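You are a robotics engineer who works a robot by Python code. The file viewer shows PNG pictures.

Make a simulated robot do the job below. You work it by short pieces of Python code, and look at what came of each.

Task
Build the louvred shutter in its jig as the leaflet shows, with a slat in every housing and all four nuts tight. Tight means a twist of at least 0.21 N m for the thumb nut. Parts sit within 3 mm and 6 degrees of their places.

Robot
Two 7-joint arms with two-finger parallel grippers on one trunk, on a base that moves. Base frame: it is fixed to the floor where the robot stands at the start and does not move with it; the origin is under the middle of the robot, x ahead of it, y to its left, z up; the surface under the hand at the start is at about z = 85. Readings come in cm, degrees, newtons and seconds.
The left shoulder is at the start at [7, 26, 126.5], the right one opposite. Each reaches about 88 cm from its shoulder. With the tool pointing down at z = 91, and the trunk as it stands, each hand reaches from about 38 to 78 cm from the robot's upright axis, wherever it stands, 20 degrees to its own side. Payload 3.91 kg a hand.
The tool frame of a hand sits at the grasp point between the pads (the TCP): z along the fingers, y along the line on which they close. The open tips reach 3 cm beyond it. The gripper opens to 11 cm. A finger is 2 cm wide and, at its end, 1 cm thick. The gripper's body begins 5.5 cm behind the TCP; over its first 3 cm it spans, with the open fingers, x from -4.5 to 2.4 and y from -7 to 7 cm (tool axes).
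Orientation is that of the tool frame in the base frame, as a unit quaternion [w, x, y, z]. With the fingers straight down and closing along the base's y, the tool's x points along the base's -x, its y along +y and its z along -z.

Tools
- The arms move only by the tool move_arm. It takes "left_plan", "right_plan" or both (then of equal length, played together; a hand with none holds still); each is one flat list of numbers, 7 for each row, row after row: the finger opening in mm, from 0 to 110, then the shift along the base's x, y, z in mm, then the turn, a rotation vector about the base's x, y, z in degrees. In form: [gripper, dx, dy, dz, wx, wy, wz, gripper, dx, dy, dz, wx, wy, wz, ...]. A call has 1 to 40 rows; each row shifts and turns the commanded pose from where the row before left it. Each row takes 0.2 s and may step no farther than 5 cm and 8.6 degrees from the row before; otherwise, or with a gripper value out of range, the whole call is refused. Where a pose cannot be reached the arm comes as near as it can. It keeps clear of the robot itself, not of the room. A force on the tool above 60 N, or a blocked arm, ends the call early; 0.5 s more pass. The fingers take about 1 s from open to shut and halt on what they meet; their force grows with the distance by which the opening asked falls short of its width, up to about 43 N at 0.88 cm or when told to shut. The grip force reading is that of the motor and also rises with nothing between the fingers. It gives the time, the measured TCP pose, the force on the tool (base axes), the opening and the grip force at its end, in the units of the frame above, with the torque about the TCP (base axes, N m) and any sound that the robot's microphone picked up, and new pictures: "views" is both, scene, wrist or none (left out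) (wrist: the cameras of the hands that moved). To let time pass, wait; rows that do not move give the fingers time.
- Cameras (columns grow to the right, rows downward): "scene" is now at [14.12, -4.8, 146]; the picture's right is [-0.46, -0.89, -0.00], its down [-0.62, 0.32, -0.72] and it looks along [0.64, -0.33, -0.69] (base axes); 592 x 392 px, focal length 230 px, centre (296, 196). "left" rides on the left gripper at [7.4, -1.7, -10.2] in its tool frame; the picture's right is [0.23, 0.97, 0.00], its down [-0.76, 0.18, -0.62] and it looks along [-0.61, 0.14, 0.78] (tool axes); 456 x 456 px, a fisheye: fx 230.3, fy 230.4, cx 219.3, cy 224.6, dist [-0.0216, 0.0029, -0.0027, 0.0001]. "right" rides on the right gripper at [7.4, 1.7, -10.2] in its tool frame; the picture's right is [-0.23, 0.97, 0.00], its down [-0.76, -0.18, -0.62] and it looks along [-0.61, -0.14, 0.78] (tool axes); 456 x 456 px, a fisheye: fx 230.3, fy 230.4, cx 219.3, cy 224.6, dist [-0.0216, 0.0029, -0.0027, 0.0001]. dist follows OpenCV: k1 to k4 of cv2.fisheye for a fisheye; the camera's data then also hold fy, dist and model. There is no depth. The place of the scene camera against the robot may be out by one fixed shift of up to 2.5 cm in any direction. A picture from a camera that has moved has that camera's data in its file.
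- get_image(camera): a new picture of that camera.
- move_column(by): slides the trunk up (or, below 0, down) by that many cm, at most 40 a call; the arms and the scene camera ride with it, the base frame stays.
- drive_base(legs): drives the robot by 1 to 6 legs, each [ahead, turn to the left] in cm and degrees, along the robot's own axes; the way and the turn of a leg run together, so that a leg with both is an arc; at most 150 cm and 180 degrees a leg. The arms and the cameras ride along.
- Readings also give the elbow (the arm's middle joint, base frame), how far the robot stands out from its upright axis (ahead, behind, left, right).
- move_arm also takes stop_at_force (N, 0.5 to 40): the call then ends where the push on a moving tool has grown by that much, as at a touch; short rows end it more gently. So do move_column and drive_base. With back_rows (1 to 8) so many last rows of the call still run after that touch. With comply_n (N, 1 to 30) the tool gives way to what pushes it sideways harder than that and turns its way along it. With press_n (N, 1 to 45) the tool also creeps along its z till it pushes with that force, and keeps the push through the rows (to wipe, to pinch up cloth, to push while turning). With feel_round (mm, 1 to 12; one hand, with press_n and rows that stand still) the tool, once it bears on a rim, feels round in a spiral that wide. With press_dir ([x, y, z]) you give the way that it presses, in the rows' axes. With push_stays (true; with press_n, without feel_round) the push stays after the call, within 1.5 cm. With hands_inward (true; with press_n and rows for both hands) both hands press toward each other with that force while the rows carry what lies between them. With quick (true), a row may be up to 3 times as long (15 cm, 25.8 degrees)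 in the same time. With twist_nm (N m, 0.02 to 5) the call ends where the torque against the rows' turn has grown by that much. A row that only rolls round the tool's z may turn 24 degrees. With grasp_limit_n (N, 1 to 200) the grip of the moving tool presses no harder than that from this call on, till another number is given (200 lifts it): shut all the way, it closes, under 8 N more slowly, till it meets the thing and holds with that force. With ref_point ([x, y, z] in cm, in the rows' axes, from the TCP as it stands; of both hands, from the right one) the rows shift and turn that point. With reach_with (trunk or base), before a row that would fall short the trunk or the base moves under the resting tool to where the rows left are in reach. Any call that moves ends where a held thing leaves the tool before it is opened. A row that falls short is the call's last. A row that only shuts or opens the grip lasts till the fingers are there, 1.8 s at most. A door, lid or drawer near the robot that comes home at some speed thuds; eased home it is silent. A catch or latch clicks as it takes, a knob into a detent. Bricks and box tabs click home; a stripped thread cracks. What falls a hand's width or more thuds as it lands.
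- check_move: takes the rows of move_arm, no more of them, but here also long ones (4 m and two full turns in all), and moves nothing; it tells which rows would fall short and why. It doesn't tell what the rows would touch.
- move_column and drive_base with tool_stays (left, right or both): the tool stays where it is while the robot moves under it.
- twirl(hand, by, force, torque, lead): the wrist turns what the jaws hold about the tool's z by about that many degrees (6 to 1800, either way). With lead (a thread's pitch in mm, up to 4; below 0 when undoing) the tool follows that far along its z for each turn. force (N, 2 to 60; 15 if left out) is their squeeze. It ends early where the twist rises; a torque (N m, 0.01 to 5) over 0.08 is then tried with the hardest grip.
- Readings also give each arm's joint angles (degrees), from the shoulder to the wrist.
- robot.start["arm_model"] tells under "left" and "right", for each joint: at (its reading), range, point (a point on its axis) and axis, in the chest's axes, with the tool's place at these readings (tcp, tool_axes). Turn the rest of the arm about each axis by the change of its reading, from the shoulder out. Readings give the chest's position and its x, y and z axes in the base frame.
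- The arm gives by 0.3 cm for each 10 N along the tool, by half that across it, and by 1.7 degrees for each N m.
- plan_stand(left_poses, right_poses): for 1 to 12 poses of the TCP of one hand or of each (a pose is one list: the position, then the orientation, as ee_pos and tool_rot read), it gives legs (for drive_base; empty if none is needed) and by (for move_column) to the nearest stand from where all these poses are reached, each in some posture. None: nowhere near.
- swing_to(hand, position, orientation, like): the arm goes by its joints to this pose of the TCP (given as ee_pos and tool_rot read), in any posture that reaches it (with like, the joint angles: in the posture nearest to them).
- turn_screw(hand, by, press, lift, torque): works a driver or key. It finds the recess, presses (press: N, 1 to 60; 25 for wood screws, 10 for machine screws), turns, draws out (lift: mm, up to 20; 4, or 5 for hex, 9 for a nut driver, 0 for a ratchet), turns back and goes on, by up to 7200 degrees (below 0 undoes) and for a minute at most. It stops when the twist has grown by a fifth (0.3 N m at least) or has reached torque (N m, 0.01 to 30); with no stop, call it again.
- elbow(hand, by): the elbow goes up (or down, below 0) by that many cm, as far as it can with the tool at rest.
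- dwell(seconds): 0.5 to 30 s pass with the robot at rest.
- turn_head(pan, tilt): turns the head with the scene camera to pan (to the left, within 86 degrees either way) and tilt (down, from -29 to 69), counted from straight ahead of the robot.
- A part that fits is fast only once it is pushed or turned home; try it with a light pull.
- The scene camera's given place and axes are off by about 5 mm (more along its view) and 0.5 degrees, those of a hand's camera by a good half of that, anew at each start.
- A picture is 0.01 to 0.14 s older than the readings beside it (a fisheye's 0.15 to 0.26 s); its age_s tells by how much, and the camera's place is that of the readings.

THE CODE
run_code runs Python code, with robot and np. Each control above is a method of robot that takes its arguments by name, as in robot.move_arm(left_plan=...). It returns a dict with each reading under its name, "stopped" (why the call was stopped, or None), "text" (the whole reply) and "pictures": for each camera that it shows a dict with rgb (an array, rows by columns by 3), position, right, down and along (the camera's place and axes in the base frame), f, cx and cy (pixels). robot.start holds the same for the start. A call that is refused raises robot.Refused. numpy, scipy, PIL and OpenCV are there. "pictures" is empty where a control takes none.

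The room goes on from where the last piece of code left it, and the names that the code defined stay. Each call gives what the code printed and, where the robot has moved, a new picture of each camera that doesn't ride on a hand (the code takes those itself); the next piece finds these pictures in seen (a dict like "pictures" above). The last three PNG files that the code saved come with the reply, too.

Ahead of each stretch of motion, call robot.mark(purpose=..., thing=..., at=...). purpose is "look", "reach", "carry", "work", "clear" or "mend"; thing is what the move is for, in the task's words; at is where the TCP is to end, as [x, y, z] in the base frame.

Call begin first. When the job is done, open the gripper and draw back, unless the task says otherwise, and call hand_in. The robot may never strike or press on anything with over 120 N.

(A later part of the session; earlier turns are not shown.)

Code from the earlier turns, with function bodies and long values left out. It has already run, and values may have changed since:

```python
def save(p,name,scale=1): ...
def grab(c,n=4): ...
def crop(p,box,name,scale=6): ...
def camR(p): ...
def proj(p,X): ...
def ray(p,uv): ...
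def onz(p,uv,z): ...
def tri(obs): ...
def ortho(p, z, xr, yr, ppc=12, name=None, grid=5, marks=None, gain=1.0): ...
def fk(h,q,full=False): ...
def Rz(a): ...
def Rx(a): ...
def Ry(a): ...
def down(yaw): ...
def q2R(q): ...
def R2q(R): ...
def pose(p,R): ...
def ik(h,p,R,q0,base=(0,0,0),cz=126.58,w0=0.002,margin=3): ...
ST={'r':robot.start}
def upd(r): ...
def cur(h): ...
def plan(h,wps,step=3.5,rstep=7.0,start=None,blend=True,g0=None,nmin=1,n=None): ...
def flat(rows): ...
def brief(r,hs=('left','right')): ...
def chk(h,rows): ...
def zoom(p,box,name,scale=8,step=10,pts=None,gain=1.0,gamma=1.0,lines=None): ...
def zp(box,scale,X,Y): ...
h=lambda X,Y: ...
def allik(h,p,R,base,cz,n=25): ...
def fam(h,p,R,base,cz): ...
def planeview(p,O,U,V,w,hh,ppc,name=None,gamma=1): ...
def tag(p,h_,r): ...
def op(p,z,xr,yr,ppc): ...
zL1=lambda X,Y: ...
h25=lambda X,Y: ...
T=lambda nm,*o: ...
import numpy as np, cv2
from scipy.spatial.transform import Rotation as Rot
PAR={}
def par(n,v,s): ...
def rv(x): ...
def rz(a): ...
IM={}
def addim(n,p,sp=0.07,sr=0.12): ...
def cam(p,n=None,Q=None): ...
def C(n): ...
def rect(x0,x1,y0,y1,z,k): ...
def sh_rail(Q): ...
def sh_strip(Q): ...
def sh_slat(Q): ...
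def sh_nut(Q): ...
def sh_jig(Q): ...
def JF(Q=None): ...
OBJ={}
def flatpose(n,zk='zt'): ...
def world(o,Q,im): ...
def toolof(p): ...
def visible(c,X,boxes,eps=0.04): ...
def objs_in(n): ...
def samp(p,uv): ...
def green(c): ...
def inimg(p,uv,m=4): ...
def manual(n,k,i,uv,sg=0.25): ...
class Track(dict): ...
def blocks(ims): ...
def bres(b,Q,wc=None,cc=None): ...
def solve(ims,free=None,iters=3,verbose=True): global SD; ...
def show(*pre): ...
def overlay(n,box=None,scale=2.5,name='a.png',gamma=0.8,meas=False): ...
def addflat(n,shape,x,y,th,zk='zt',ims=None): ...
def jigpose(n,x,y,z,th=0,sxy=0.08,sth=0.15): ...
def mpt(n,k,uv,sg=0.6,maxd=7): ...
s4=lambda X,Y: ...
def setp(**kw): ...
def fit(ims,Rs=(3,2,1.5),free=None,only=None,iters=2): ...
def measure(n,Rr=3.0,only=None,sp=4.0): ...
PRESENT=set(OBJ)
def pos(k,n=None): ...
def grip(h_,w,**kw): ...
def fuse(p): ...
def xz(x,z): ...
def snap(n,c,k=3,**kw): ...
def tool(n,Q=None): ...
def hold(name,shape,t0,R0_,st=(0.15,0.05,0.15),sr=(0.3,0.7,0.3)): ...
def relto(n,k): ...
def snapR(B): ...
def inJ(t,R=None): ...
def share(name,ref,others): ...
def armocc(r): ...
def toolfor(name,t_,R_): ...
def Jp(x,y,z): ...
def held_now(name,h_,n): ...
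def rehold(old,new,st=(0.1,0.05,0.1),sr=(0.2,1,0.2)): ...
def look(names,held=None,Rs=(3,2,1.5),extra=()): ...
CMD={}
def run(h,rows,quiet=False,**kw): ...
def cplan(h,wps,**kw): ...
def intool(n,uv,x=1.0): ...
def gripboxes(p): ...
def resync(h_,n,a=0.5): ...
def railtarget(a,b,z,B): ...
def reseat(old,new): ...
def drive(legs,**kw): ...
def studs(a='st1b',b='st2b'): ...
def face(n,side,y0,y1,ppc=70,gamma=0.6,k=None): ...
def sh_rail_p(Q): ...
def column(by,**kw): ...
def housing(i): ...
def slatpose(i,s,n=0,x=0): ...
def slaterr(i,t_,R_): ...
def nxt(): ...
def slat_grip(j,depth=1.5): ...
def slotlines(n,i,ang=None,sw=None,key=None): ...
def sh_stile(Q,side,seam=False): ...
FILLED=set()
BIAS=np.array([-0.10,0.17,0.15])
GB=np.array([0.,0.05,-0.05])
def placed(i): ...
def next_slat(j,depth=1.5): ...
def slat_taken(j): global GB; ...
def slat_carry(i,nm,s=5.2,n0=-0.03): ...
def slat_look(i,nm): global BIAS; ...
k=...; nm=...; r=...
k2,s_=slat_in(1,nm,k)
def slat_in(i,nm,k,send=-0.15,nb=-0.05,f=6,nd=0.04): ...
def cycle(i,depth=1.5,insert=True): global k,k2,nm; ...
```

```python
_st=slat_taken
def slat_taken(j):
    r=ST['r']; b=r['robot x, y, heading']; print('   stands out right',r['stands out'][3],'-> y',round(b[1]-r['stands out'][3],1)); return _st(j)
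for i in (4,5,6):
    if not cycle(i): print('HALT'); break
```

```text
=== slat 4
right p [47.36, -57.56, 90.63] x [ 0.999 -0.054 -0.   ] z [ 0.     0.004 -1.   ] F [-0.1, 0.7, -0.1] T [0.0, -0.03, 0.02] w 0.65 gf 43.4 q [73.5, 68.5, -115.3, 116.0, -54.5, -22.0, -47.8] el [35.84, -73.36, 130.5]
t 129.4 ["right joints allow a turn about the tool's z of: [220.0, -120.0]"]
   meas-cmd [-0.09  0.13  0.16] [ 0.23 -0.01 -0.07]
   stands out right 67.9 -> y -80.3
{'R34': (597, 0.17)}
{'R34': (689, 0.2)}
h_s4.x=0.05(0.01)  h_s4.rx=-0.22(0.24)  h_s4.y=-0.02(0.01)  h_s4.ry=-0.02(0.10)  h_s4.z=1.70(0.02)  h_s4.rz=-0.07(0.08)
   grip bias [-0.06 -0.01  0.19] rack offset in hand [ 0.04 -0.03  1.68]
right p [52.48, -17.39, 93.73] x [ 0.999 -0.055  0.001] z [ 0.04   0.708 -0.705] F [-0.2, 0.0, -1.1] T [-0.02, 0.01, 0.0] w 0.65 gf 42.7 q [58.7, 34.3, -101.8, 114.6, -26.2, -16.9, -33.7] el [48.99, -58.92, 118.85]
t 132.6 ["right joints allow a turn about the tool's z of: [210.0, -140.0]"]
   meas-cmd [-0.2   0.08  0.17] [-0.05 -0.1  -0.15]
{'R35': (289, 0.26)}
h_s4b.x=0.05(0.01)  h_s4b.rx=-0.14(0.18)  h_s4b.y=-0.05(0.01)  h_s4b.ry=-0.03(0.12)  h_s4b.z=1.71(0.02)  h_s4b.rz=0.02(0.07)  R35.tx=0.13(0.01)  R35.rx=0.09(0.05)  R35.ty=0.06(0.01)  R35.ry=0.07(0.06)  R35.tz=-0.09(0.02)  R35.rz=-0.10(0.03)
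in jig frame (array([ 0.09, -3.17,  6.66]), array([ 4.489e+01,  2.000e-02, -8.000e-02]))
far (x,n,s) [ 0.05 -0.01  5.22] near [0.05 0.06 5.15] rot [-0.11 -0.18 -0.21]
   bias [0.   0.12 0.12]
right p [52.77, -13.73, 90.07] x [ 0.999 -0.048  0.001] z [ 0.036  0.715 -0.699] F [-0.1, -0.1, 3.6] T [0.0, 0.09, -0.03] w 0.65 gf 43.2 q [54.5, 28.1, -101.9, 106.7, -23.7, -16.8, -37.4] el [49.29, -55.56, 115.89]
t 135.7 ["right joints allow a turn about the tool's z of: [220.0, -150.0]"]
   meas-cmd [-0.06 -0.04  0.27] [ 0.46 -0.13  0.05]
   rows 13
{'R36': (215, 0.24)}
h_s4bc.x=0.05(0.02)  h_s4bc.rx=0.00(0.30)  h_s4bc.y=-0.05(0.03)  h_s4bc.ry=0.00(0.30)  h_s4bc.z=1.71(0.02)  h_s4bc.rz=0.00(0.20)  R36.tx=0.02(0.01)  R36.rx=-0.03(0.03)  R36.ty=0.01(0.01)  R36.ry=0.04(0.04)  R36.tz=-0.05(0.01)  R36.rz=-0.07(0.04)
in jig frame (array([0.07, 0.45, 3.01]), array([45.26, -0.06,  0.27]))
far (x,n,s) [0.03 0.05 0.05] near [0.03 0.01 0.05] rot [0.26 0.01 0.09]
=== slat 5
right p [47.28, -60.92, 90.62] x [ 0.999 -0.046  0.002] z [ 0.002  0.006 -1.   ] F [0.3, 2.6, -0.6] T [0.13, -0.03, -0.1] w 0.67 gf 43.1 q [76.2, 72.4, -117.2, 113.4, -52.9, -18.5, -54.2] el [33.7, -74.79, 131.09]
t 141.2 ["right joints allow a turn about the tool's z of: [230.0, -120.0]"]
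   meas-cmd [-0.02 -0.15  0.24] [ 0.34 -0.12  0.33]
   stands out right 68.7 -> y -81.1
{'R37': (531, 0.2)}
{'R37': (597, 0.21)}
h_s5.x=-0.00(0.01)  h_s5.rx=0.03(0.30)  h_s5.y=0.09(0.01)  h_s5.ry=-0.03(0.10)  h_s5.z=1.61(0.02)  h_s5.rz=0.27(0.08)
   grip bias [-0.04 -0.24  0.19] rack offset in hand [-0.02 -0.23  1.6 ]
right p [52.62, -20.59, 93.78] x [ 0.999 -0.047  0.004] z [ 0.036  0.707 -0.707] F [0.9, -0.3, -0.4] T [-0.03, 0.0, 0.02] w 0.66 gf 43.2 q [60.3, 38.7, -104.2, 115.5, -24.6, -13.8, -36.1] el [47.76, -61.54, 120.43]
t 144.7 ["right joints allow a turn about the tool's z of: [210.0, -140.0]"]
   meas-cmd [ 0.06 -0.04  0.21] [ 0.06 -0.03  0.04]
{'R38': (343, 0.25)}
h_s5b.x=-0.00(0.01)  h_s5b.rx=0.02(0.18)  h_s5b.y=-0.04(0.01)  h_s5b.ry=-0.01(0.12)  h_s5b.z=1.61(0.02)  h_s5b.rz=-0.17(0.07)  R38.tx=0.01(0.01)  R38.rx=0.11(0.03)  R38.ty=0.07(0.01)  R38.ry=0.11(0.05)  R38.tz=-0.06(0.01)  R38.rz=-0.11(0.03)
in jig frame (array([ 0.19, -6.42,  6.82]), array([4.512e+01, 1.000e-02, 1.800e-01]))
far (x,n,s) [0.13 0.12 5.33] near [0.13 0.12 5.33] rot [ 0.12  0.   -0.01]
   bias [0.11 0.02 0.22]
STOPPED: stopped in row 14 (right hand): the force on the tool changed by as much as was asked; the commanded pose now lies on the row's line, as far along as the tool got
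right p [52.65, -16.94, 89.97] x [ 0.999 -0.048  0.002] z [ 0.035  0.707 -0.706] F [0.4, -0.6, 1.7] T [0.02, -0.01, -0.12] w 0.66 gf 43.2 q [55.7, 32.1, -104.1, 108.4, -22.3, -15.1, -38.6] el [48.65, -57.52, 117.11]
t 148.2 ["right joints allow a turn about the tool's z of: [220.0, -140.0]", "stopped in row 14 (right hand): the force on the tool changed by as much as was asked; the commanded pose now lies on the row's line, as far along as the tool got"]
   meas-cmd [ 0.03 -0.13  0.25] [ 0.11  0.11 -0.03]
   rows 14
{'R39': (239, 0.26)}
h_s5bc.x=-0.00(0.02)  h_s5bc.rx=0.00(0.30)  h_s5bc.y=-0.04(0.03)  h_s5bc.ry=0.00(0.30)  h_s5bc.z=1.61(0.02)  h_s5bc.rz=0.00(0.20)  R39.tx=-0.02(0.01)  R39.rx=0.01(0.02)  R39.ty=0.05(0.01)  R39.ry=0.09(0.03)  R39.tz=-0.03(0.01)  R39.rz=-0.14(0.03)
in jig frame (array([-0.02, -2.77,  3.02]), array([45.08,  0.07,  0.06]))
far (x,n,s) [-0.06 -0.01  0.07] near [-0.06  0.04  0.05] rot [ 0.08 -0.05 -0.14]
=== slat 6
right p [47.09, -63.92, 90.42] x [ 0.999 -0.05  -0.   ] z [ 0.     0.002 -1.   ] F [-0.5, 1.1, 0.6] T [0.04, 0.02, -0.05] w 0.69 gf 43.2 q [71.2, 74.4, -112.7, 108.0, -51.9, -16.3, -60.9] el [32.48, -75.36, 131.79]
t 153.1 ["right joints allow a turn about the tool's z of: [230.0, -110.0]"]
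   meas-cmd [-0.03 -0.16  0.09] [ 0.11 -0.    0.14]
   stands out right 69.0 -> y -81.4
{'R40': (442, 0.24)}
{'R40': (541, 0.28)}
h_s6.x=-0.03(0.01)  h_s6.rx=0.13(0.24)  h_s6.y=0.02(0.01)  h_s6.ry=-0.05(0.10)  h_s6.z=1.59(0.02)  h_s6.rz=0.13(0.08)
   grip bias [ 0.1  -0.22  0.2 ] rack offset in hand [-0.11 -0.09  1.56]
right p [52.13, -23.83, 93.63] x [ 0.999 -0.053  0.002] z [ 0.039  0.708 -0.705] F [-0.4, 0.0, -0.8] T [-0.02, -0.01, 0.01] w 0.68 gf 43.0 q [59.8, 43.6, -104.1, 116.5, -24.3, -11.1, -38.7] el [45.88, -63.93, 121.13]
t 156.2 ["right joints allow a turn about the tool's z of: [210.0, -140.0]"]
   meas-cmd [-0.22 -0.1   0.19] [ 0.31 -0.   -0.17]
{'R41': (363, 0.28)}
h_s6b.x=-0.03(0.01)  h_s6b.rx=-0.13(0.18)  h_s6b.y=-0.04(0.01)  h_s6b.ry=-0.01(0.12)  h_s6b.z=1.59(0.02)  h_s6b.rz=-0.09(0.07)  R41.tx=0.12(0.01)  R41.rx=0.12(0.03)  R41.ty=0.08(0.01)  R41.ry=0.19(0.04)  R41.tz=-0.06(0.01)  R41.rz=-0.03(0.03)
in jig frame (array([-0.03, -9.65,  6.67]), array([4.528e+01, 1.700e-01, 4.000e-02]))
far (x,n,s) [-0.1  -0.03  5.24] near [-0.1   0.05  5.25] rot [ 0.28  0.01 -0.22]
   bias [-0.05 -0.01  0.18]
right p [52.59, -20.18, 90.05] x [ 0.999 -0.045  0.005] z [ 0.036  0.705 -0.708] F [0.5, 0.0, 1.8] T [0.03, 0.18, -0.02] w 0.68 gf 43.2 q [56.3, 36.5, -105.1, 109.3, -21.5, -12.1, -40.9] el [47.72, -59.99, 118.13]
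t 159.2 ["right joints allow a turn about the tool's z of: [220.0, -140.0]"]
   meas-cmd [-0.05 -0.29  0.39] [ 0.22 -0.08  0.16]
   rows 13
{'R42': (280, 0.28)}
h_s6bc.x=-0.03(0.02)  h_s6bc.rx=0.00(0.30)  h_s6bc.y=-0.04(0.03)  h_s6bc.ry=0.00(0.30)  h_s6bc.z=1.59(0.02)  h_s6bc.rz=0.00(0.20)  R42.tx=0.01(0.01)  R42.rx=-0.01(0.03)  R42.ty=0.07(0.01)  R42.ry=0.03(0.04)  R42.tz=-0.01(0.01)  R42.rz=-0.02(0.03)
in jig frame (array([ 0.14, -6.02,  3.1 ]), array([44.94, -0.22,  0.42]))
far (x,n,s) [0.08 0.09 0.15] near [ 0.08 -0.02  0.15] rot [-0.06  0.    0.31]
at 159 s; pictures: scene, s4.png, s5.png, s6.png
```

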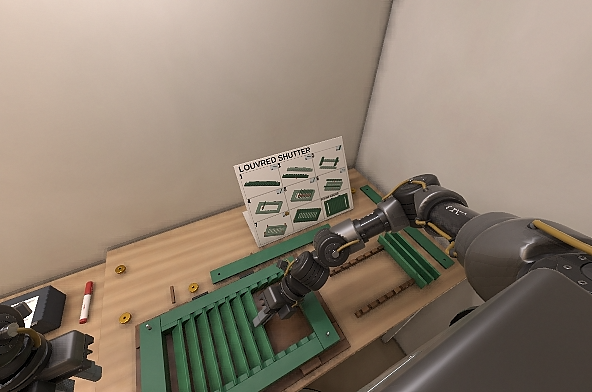

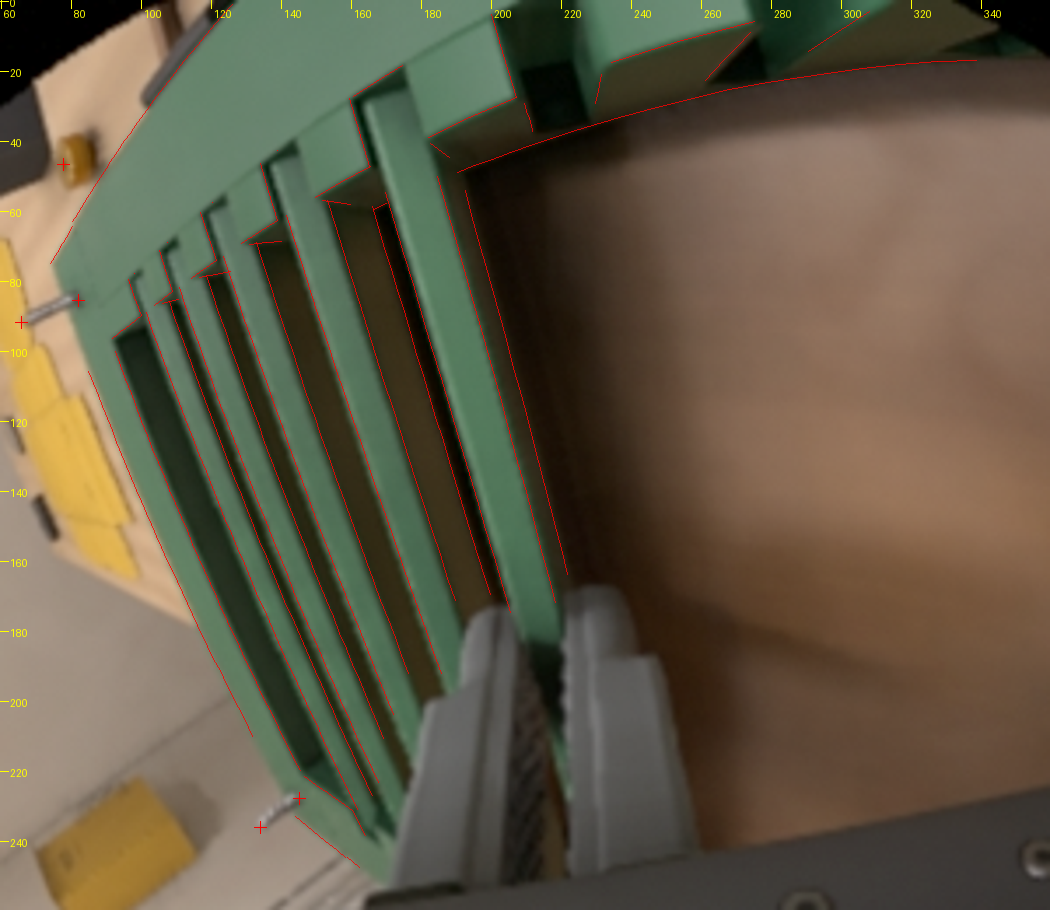

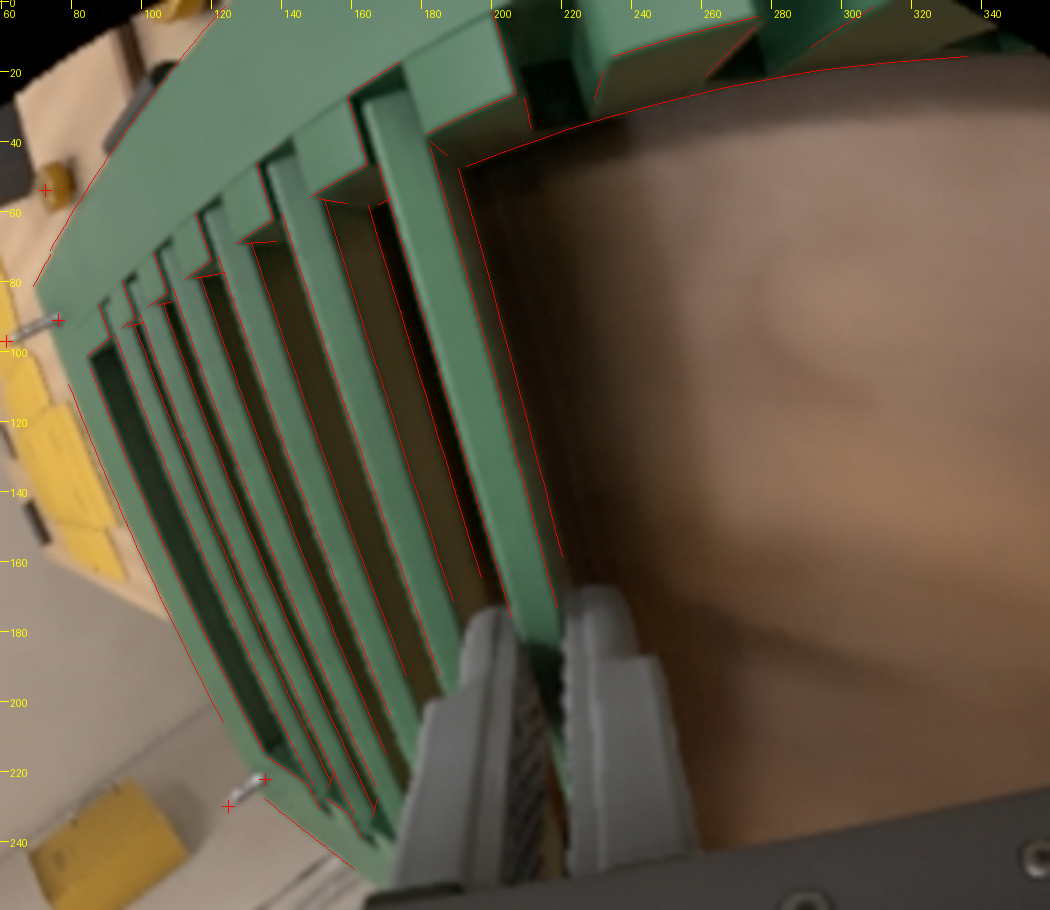

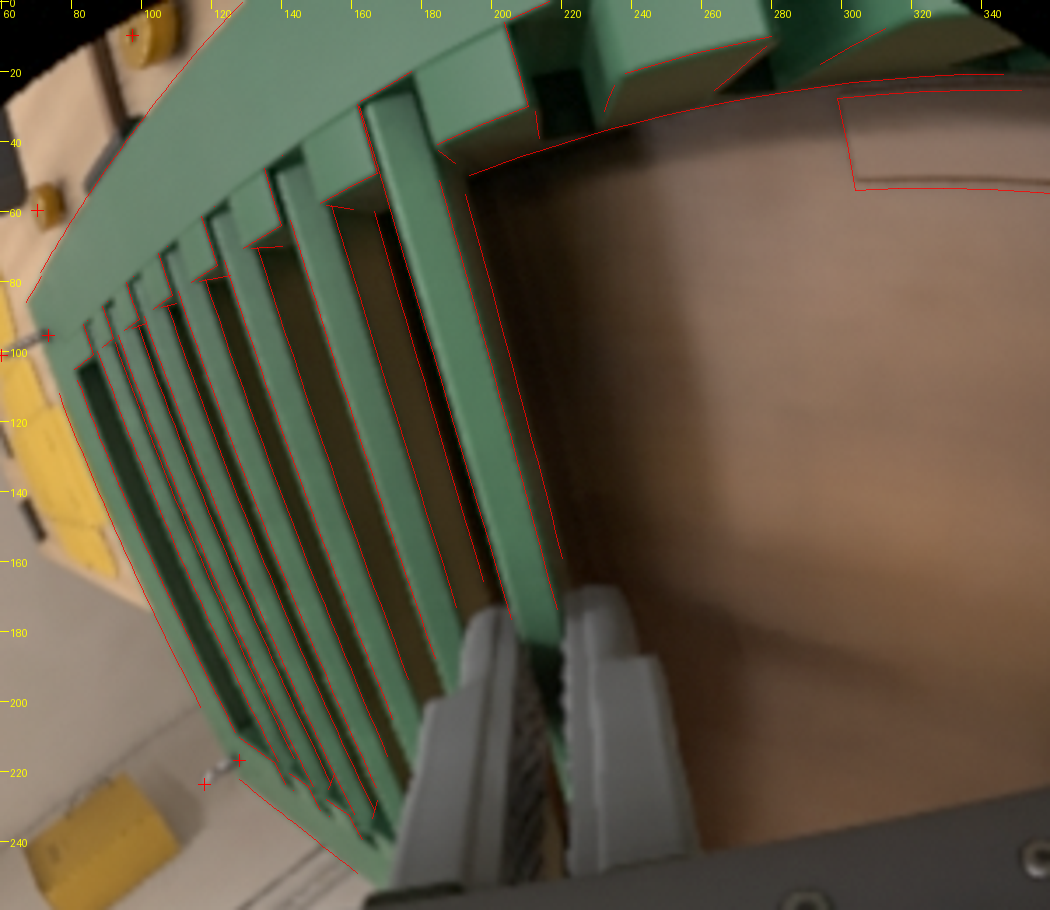

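```python
for i in (7,8):
    if not cycle(i): print('HALT'); break
```

```text
=== slat 7
right p [46.71, -67.01, 90.51] x [ 0.999 -0.05   0.002] z [ 0.002  0.008 -1.   ] F [-0.1, 0.1, 0.4] T [0.03, 0.0, -0.02] w 0.69 gf 43.5 q [72.4, 76.8, -114.6, 104.0, -49.8, -12.7, -66.5] el [30.73, -75.25, 132.28]
t 164.1 ["right joints allow a turn about the tool's z of: [240.0, -110.0]"]
   meas-cmd [-0.18 -0.2   0.21] [ 0.45 -0.13  0.21]
   stands out right 69.3 -> y -81.7
{'R43': (370, 0.29)}
{'R43': (464, 0.32)}
h_s7.x=0.19(0.01)  h_s7.rx=-0.02(0.24)  h_s7.y=0.00(0.01)  h_s7.ry=-0.04(0.10)  h_s7.z=1.47(0.02)  h_s7.rz=0.08(0.08)
   grip bias [-0.06 -0.27  0.12] rack offset in hand [ 0.09 -0.09  1.45]
right p [52.01, -27.02, 93.65] x [ 0.999 -0.051  0.007] z [ 0.041  0.708 -0.705] F [1.0, 0.6, -1.2] T [-0.03, -0.02, -0.01] w 0.69 gf 43.5 q [61.2, 47.9, -106.9, 116.7, -22.1, -7.6, -41.8] el [44.45, -66.09, 122.72]
t 167.2 ["right joints allow a turn about the tool's z of: [210.0, -130.0]"]
   meas-cmd [-0.02 -0.21  0.3 ] [ 0.15 -0.33 -0.01]
{'R44': (414, 0.31)}
h_s7b.x=0.19(0.01)  h_s7b.rx=-0.07(0.18)  h_s7b.y=-0.04(0.01)  h_s7b.ry=-0.03(0.12)  h_s7b.z=1.48(0.02)  h_s7b.rz=-0.04(0.07)  R44.tx=0.07(0.01)  R44.rx=0.07(0.03)  R44.ty=0.10(0.01)  R44.ry=0.27(0.04)  R44.tz=-0.12(0.02)  R44.rz=-0.06(0.03)
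in jig frame (array([  0.2 , -12.88,   6.71]), array([45.17, -0.12,  0.09]))
far (x,n,s) [0.13 0.01 5.32] near [0.13 0.01 5.26] rot [ 0.17 -0.16  0.01]
   bias [ 0.11 -0.07  0.23]
STOPPED: stopped in row 13 (right hand): the force on the tool changed by as much as was asked; the commanded pose now lies on the row's line, as far along as the tool got
right p [52.06, -23.28, 89.96] x [ 0.999 -0.049  0.003] z [ 0.037  0.712 -0.702] F [-0.1, -0.3, -0.5] T [-0.01, -0.02, -0.06] w 0.69 gf 43.5 q [56.7, 41.0, -106.5, 110.7, -19.9, -9.6, -43.1] el [45.98, -62.28, 119.5]
t 170.7 ["right joints allow a turn about the tool's z of: [220.0, -140.0]", "stopped in row 13 (right hand): the force on the tool changed by as much as was asked; the commanded pose now lies on the row's line, as far along as the tool got"]
   meas-cmd [-0.01  0.04  0.04] [ 0.51 -0.13  0.07]
   rows 13
{'R45': (302, 0.34)}
h_s7bc.x=0.19(0.02)  h_s7bc.rx=0.00(0.30)  h_s7bc.y=-0.04(0.03)  h_s7bc.ry=0.00(0.30)  h_s7bc.z=1.48(0.02)  h_s7bc.rz=0.00(0.20)  R45.tx=0.05(0.01)  R45.rx=-0.04(0.03)  R45.ty=0.11(0.00)  R45.ry=0.07(0.04)  R45.tz=-0.10(0.01)  R45.rz=-0.07(0.03)
in jig frame (array([ 0.  , -9.18,  3.03]), array([ 4.522e+01, -2.000e-02,  2.300e-01]))
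far (x,n,s) [-0.07  0.04  0.07] near [-0.07  0.02  0.07] rot [0.22 0.01 0.04]
=== slat 8
right p [46.68, -69.95, 90.35] x [ 0.998 -0.056  0.002] z [ 0.002 -0.    -1.   ] F [-0.3, -4.4, -0.7] T [-0.16, -0.01, 0.02] w 0.67 gf 42.7 q [73.2, 78.0, -115.3, 99.9, -49.1, -10.1, -70.6] el [29.99, -75.77, 132.42]
t 175.5 ["right joints allow a turn about the tool's z of: [240.0, -100.0]"]
   meas-cmd [-0.16 -0.09  0.02] [-0.   -0.11 -0.06]
   stands out right 69.3 -> y -81.7
{'R46': (255, 0.21)}
{'R46': (342, 0.33)}
h_s8.x=-0.04(0.01)  h_s8.rx=-0.38(0.24)  h_s8.y=-0.03(0.01)  h_s8.ry=-0.03(0.10)  h_s8.z=1.38(0.02)  h_s8.rz=-0.06(0.08)
   grip bias [-0.01 -0.07  0.01] rack offset in hand [0.01 0.15 1.37]
right p [52.06, -30.14, 93.11] x [ 0.999 -0.054 -0.001] z [ 0.038  0.715 -0.699] F [-0.3, 0.0, -0.5] T [0.01, 0.0, -0.01] w 0.67 gf 42.7 q [61.1, 51.6, -107.3, 115.3, -21.8, -3.2, -44.4] el [43.03, -67.57, 123.43]
t 178.8 ["right joints allow a turn about the tool's z of: [220.0, -130.0]"]
   meas-cmd [ 0.03 -0.21 -0.12] [ 0.31  0.02 -0.11]
{'R47': (286, 0.26)}
h_s8b.x=-0.04(0.01)  h_s8b.rx=-0.10(0.18)  h_s8b.y=-0.05(0.01)  h_s8b.ry=-0.04(0.12)  h_s8b.z=1.39(0.02)  h_s8b.rz=0.01(0.07)  R47.tx=0.01(0.01)  R47.rx=-0.06(0.04)  R47.ty=0.18(0.02)  R47.ry=-0.10(0.04)  R47.tz=0.05(0.03)  R47.rz=0.01(0.03)
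in jig frame (array([  0.13, -15.96,   6.37]), array([ 4.509e+01, -7.000e-02,  3.000e-02]))
far (x,n,s) [ 0.05 -0.16  4.99] near [ 0.05 -0.14  4.94] rot [ 0.09 -0.16 -0.07]
   bias [ 0.1   0.01 -0.06]
STOPPED: stopped in row 12 (right hand): the force on the tool changed by as much as was asked; the commanded pose now lies on the row's line, as far along as the tool got
right p [52.11, -26.35, 89.87] x [ 0.999 -0.052 -0.   ] z [ 0.037  0.711 -0.702] F [-0.2, -0.6, 0.6] T [-0.03, 0.06, 0.1] w 0.67 gf 43.3 q [57.0, 45.1, -106.9, 110.5, -19.7, -5.8, -45.2] el [44.48, -64.48, 120.21]
t 182.0 ["right joints allow a turn about the tool's z of: [220.0, -130.0]", "stopped in row 12 (right hand): the force on the tool changed by as much as was asked; the commanded pose now lies on the row's line, as far along as the tool got"]
   meas-cmd [-0.06 -0.02 -0.02] [ 0.05 -0.02 -0.11]
   rows 12
{'R48': (290, 0.24)}
h_s8bc.x=-0.04(0.02)  h_s8bc.rx=0.00(0.30)  h_s8bc.y=-0.05(0.03)  h_s8bc.ry=0.00(0.30)  h_s8bc.z=1.39(0.02)  h_s8bc.rz=0.00(0.20)  R48.tx=0.05(0.01)  R48.rx=0.12(0.02)  R48.ty=0.08(0.00)  R48.ry=0.13(0.04)  R48.tz=-0.10(0.01)  R48.rz=-0.09(0.03)
in jig frame (array([  0.02, -12.33,   3.07]), array([45.08,  0.14,  0.06]))
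far (x,n,s) [-0.06  0.06  0.06] near [-0.06  0.12  0.06] rot [ 0.08  0.01 -0.19]
at 182 s; pictures: scene, s7.png, s8.png
```

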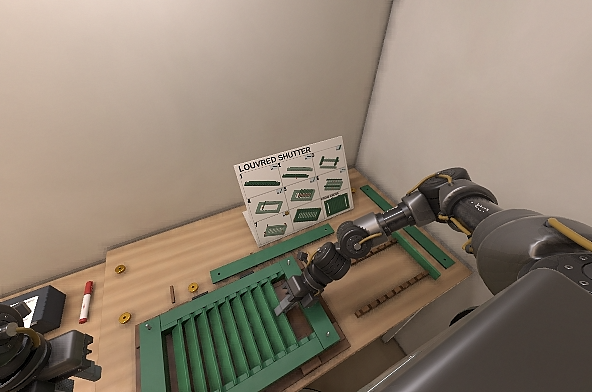

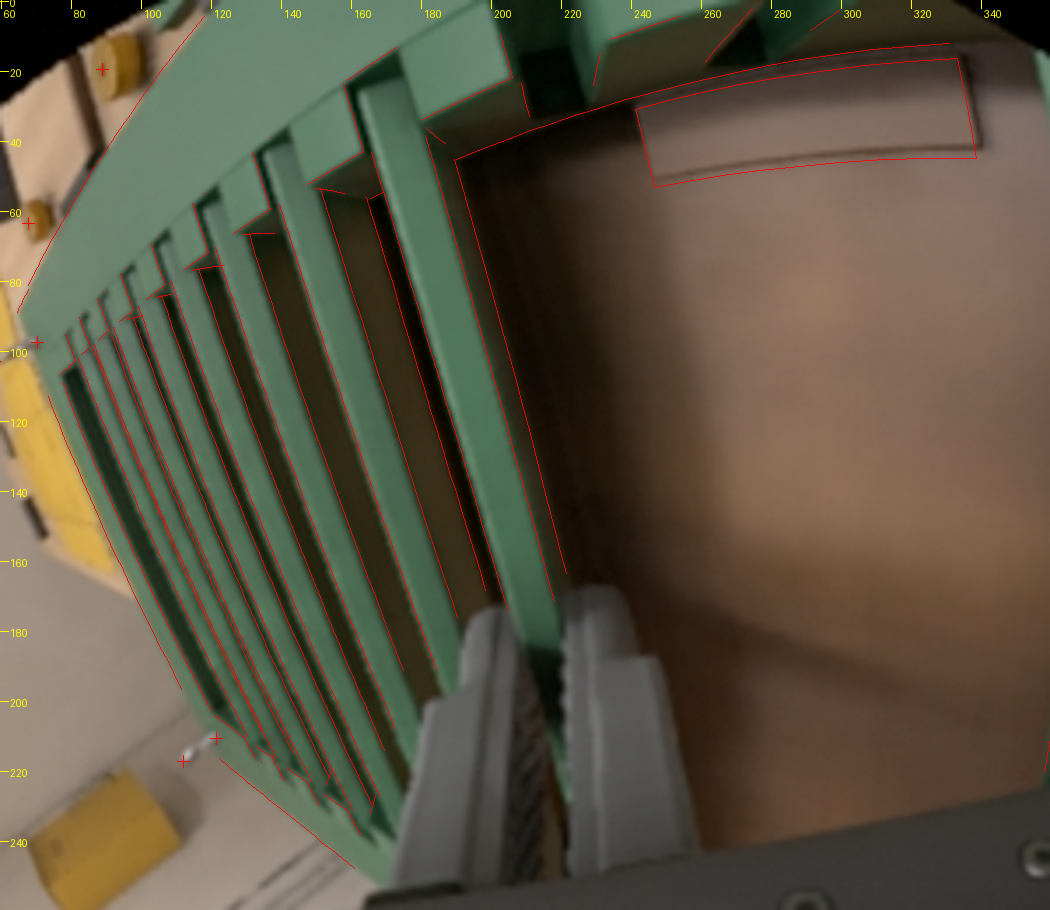

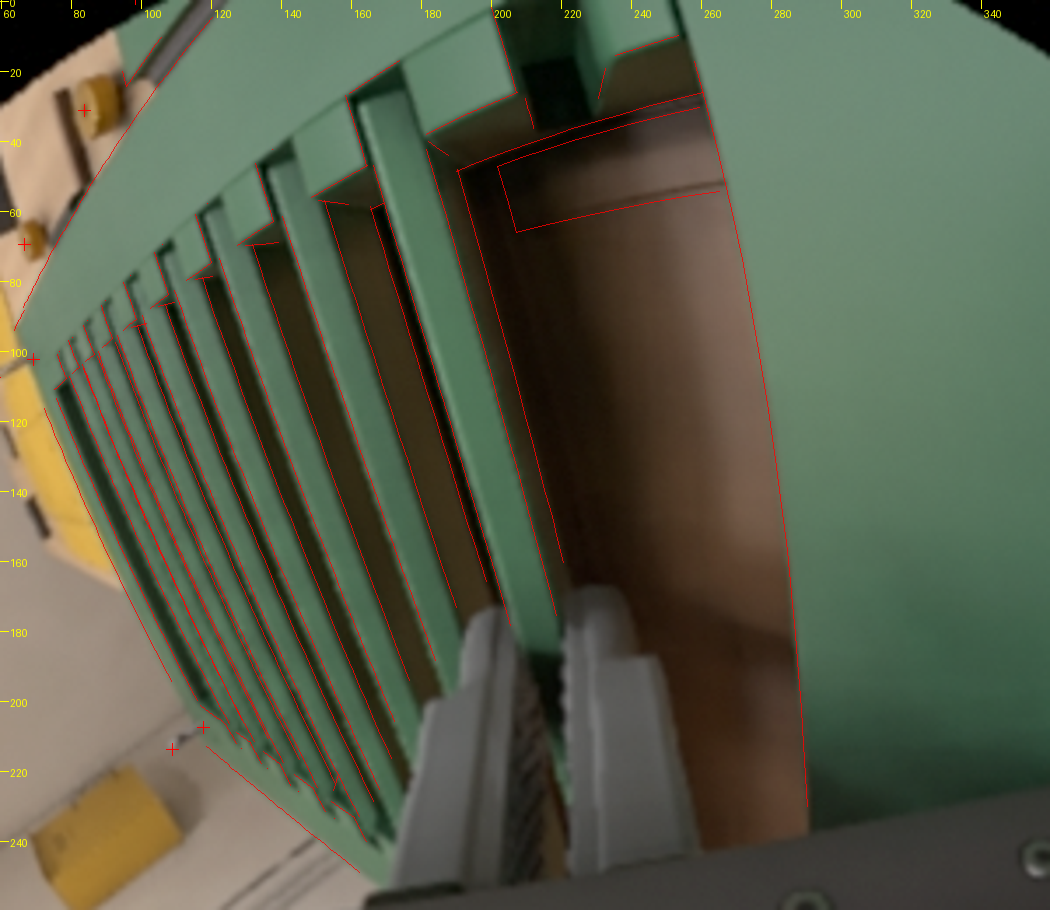

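```python
show('sl9'); 
fit(['R40','R43','R46'],(1.5,),free=lambda q:q.startswith(('sl9.','R40.','R43.','R46.'))); show('sl9')
GB=np.array([-0.02,-0.13,0.08]); BIAS=np.array([0.06,0,0.08])
ok=cycle(9,depth=0.95,insert=False)
```

```text
sl9.x=46.64(0.00)  sl9.y=-73.13(0.00)  sl9.th=-2.95(0.00)
{'R40': (541, 0.24), 'R43': (463, 0.26), 'R46': (342, 0.33)}
sl9.x=46.61(0.01)  sl9.y=-73.15(0.01)  sl9.th=-3.03(0.05)
=== slat 9
right p [46.75, -73.03, 91.01] x [ 0.999 -0.048  0.002] z [ 0.002  0.004 -1.   ] F [-0.2, -0.6, 0.0] T [0.04, 0.03, -0.01] w 0.69 gf 43.0 q [69.9, 79.9, -110.4, 94.8, -49.9, -6.3, -76.7] el [28.69, -75.7, 132.97]
t 187.1 ["right joints allow a turn about the tool's z of: [250.0, -100.0]"]
   meas-cmd [ 0.12 -0.01  0.07] [ 0.23 -0.12  0.28]
   stands out right 69.1 -> y -81.5
{'R49': (135, 0.17)}
{'R49': (219, 0.31)}
h_s9.x=-0.07(0.01)  h_s9.rx=-0.51(0.25)  h_s9.y=-0.02(0.01)  h_s9.ry=-0.02(0.10)  h_s9.z=2.03(0.02)  h_s9.rz=0.00(0.08)
   grip bias [0.11 0.01 0.05] rack offset in hand [-0.12  0.16  2.02]
right p [51.94, -33.29, 93.89] x [ 0.999 -0.054  0.003] z [ 0.041  0.714 -0.698] F [-0.3, -0.4, -0.4] T [-0.05, 0.0, 0.01] w 0.69 gf 42.0 q [61.8, 56.7, -106.8, 115.4, -23.1, 1.3, -46.9] el [40.43, -69.47, 124.72]
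t 190.2 ["right joints allow a turn about the tool's z of: [220.0, -130.0]"]
   meas-cmd [0.06 0.34 0.08] [ 0.18 -0.19 -0.14]
{'R50': (408, 0.24)}
h_s9b.x=-0.07(0.01)  h_s9b.rx=-0.19(0.17)  h_s9b.y=-0.05(0.01)  h_s9b.ry=-0.02(0.12)  h_s9b.z=2.04(0.02)  h_s9b.rz=-0.05(0.07)  R50.tx=0.01(0.02)  R50.rx=0.01(0.03)  R50.ty=-0.18(0.01)  R50.ry=-0.02(0.04)  R50.tz=-0.05(0.02)  R50.rz=-0.08(0.03)
in jig frame (array([  0.16, -19.09,   6.62]), array([44.99, -0.22,  0.  ]))
far (x,n,s) [0.07 0.08 5.14] near [0.07 0.08 5.04] rot [-0.01 -0.29  0.02]
   bias [0.11 0.13 0.06]
at 190 s; pictures: scene, a.png
```

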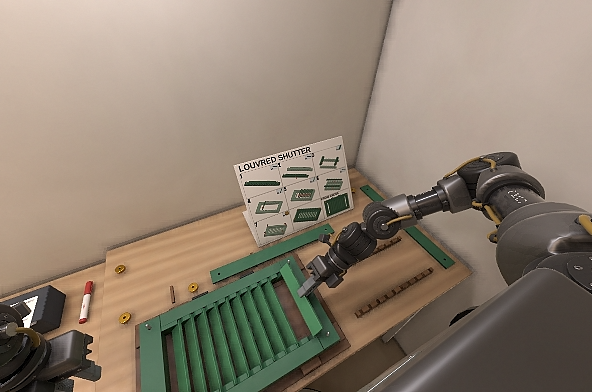

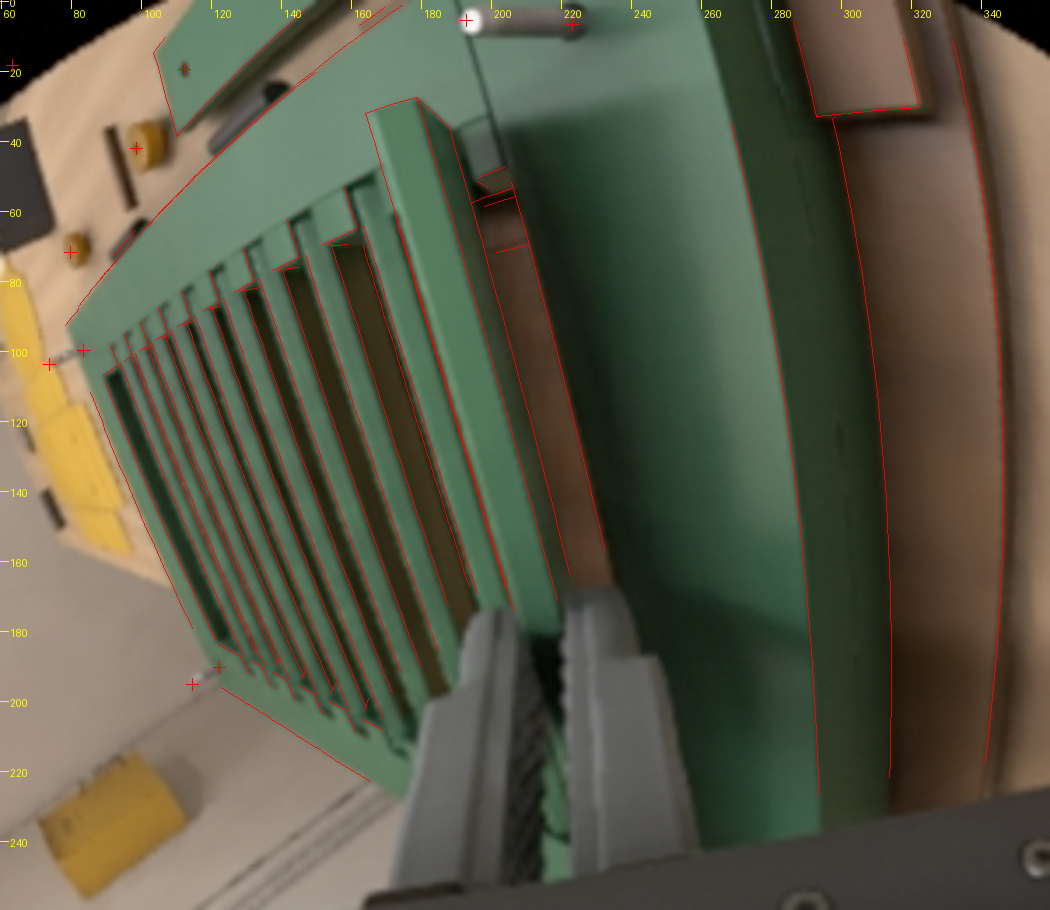

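```python
k2,s_=slat_in(9,nm,k,send=2.98,nb=-0.04,f=5,nd=0.0); print(s_)
overlay('R%d'%k2,(100,0,300,200),6,name='a.png'); snap('S60','scene'); zoom(IM['S60'],(260,240,360,360),'b.png',9)
```

```text
right p [51.83, -32.17, 92.47] x [ 0.999 -0.052  0.004] z [ 0.04   0.716 -0.697] F [-0.4, 1.9, 2.6] T [0.11, -0.06, -0.05] w 0.69 gf 43.2 q [59.7, 54.2, -106.6, 113.5, -21.8, 0.2, -47.5] el [41.33, -68.8, 123.34]
t 191.7 ["right joints allow a turn about the tool's z of: [220.0, -130.0]"]
   meas-cmd [-0.06  0.02  0.21] [ 0.28 -0.37 -0.15]
   rows 6
{'R51': (319, 0.22)}
h_s9bc.x=-0.07(0.02)  h_s9bc.rx=0.00(0.30)  h_s9bc.y=-0.05(0.03)  h_s9bc.ry=0.00(0.30)  h_s9bc.z=2.04(0.02)  h_s9bc.rz=0.00(0.20)  R51.tx=0.09(0.01)  R51.rx=0.22(0.03)  R51.ty=-0.08(0.01)  R51.ry=0.14(0.04)  R51.tz=-0.07(0.02)  R51.rz=-0.03(0.03)
in jig frame (array([  0.1 , -17.8 ,   5.18]), array([45.31, -0.11,  0.11]))
far (x,n,s) [ 0.01 -0.    3.18] near [ 0.01 -0.01  3.13] rot [ 0.31 -0.14  0.01]
3.1567414535207674
at 192 s; pictures: scene, a.png, b.png
```

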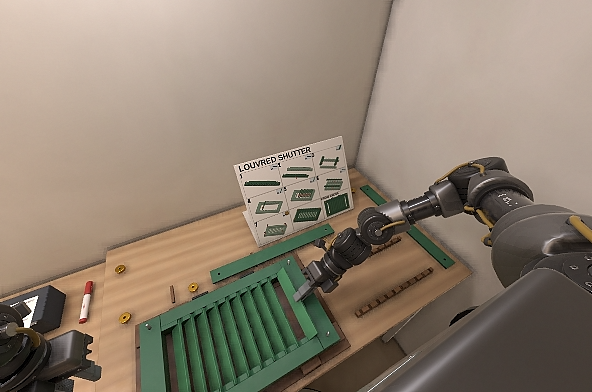

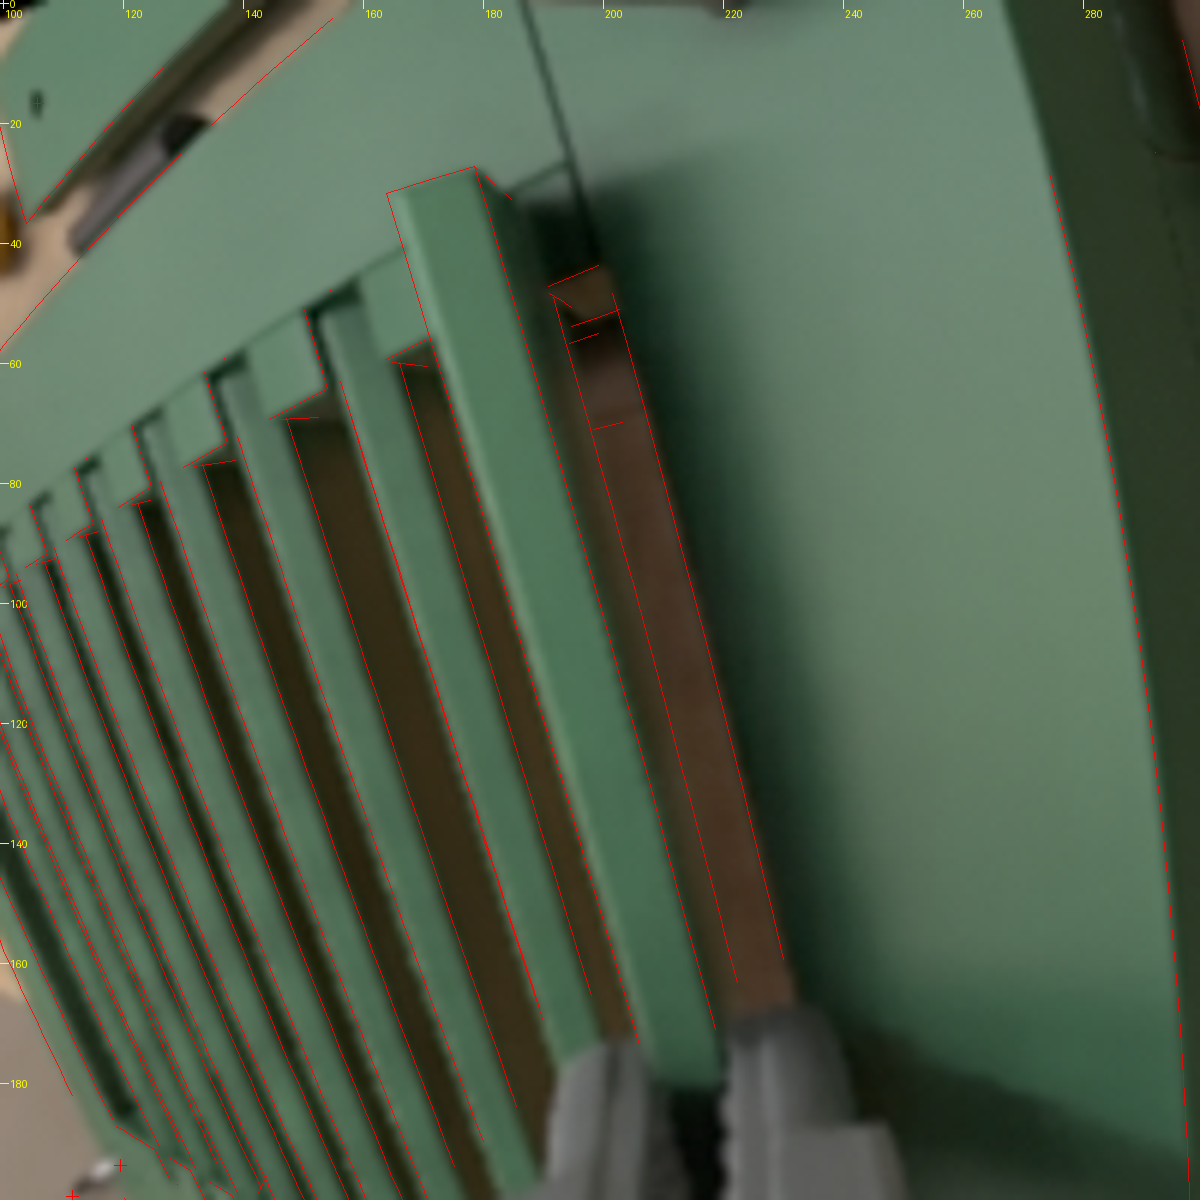

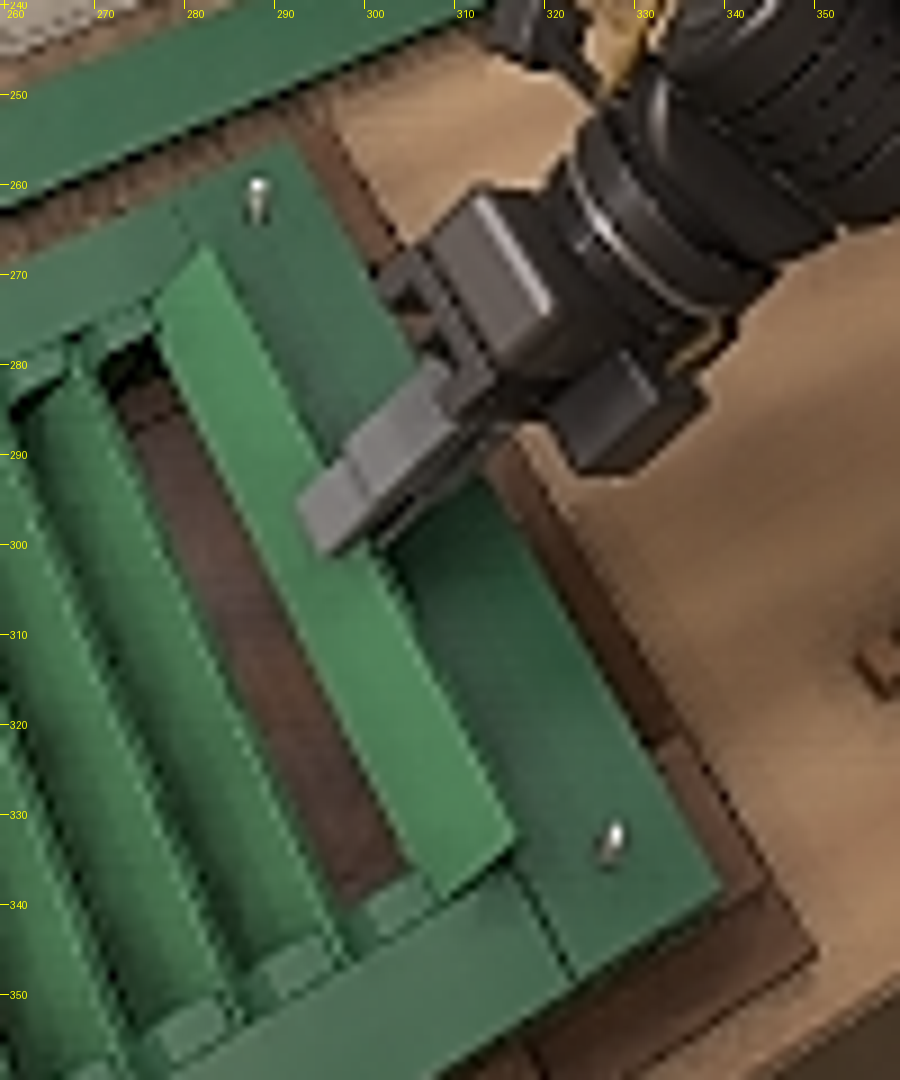

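```python
t,R=housing(9)
robot.mark(purpose='clear',thing='last slat',at=list(cur('right')[0]))
r=run('right',[[0,*(R@np.array([0,1.0,-1.2])),0,0,0],[11.5,0,0,0,0,0,0],[11.5,0,0,0,0,0,0],[11.5,0,0,0,0,0,0]])
for k_ in [k_ for k_ in PRESENT if k_.startswith('h_')]: PRESENT.discard(k_)
placed(9); look({'R61':'right'}); overlay('R61',(100,0,300,200),6,name='a.png'); snap('S61','scene'); zoom(IM['S61'],(260,240,360,360),'b.png',9)
```

```text
right p [51.96, -31.93, 92.44] x [ 0.999 -0.054  0.003] z [ 0.041  0.719 -0.694] F [0.6, 0.4, 8.8] T [0.07, 0.06, -0.05] w 1.11 gf 0.1 q [59.7, 54.1, -106.5, 113.6, -21.6, 0.2, -47.4] el [41.33, -68.8, 123.34]
t 192.8 ["right joints allow a turn about the tool's z of: [220.0, -130.0]"]
   meas-cmd [0.06 0.11 0.19] [ 0.54 -0.33 -0.25]
{'R61': (327, 0.16)}
R61.tx=0.03(0.01)  R61.rx=0.12(0.03)  R61.ty=-0.03(0.01)  R61.ry=-0.00(0.04)  R61.tz=-0.07(0.02)  R61.rz=-0.01(0.03)
at 193 s; pictures: scene, a.png, b.png
```

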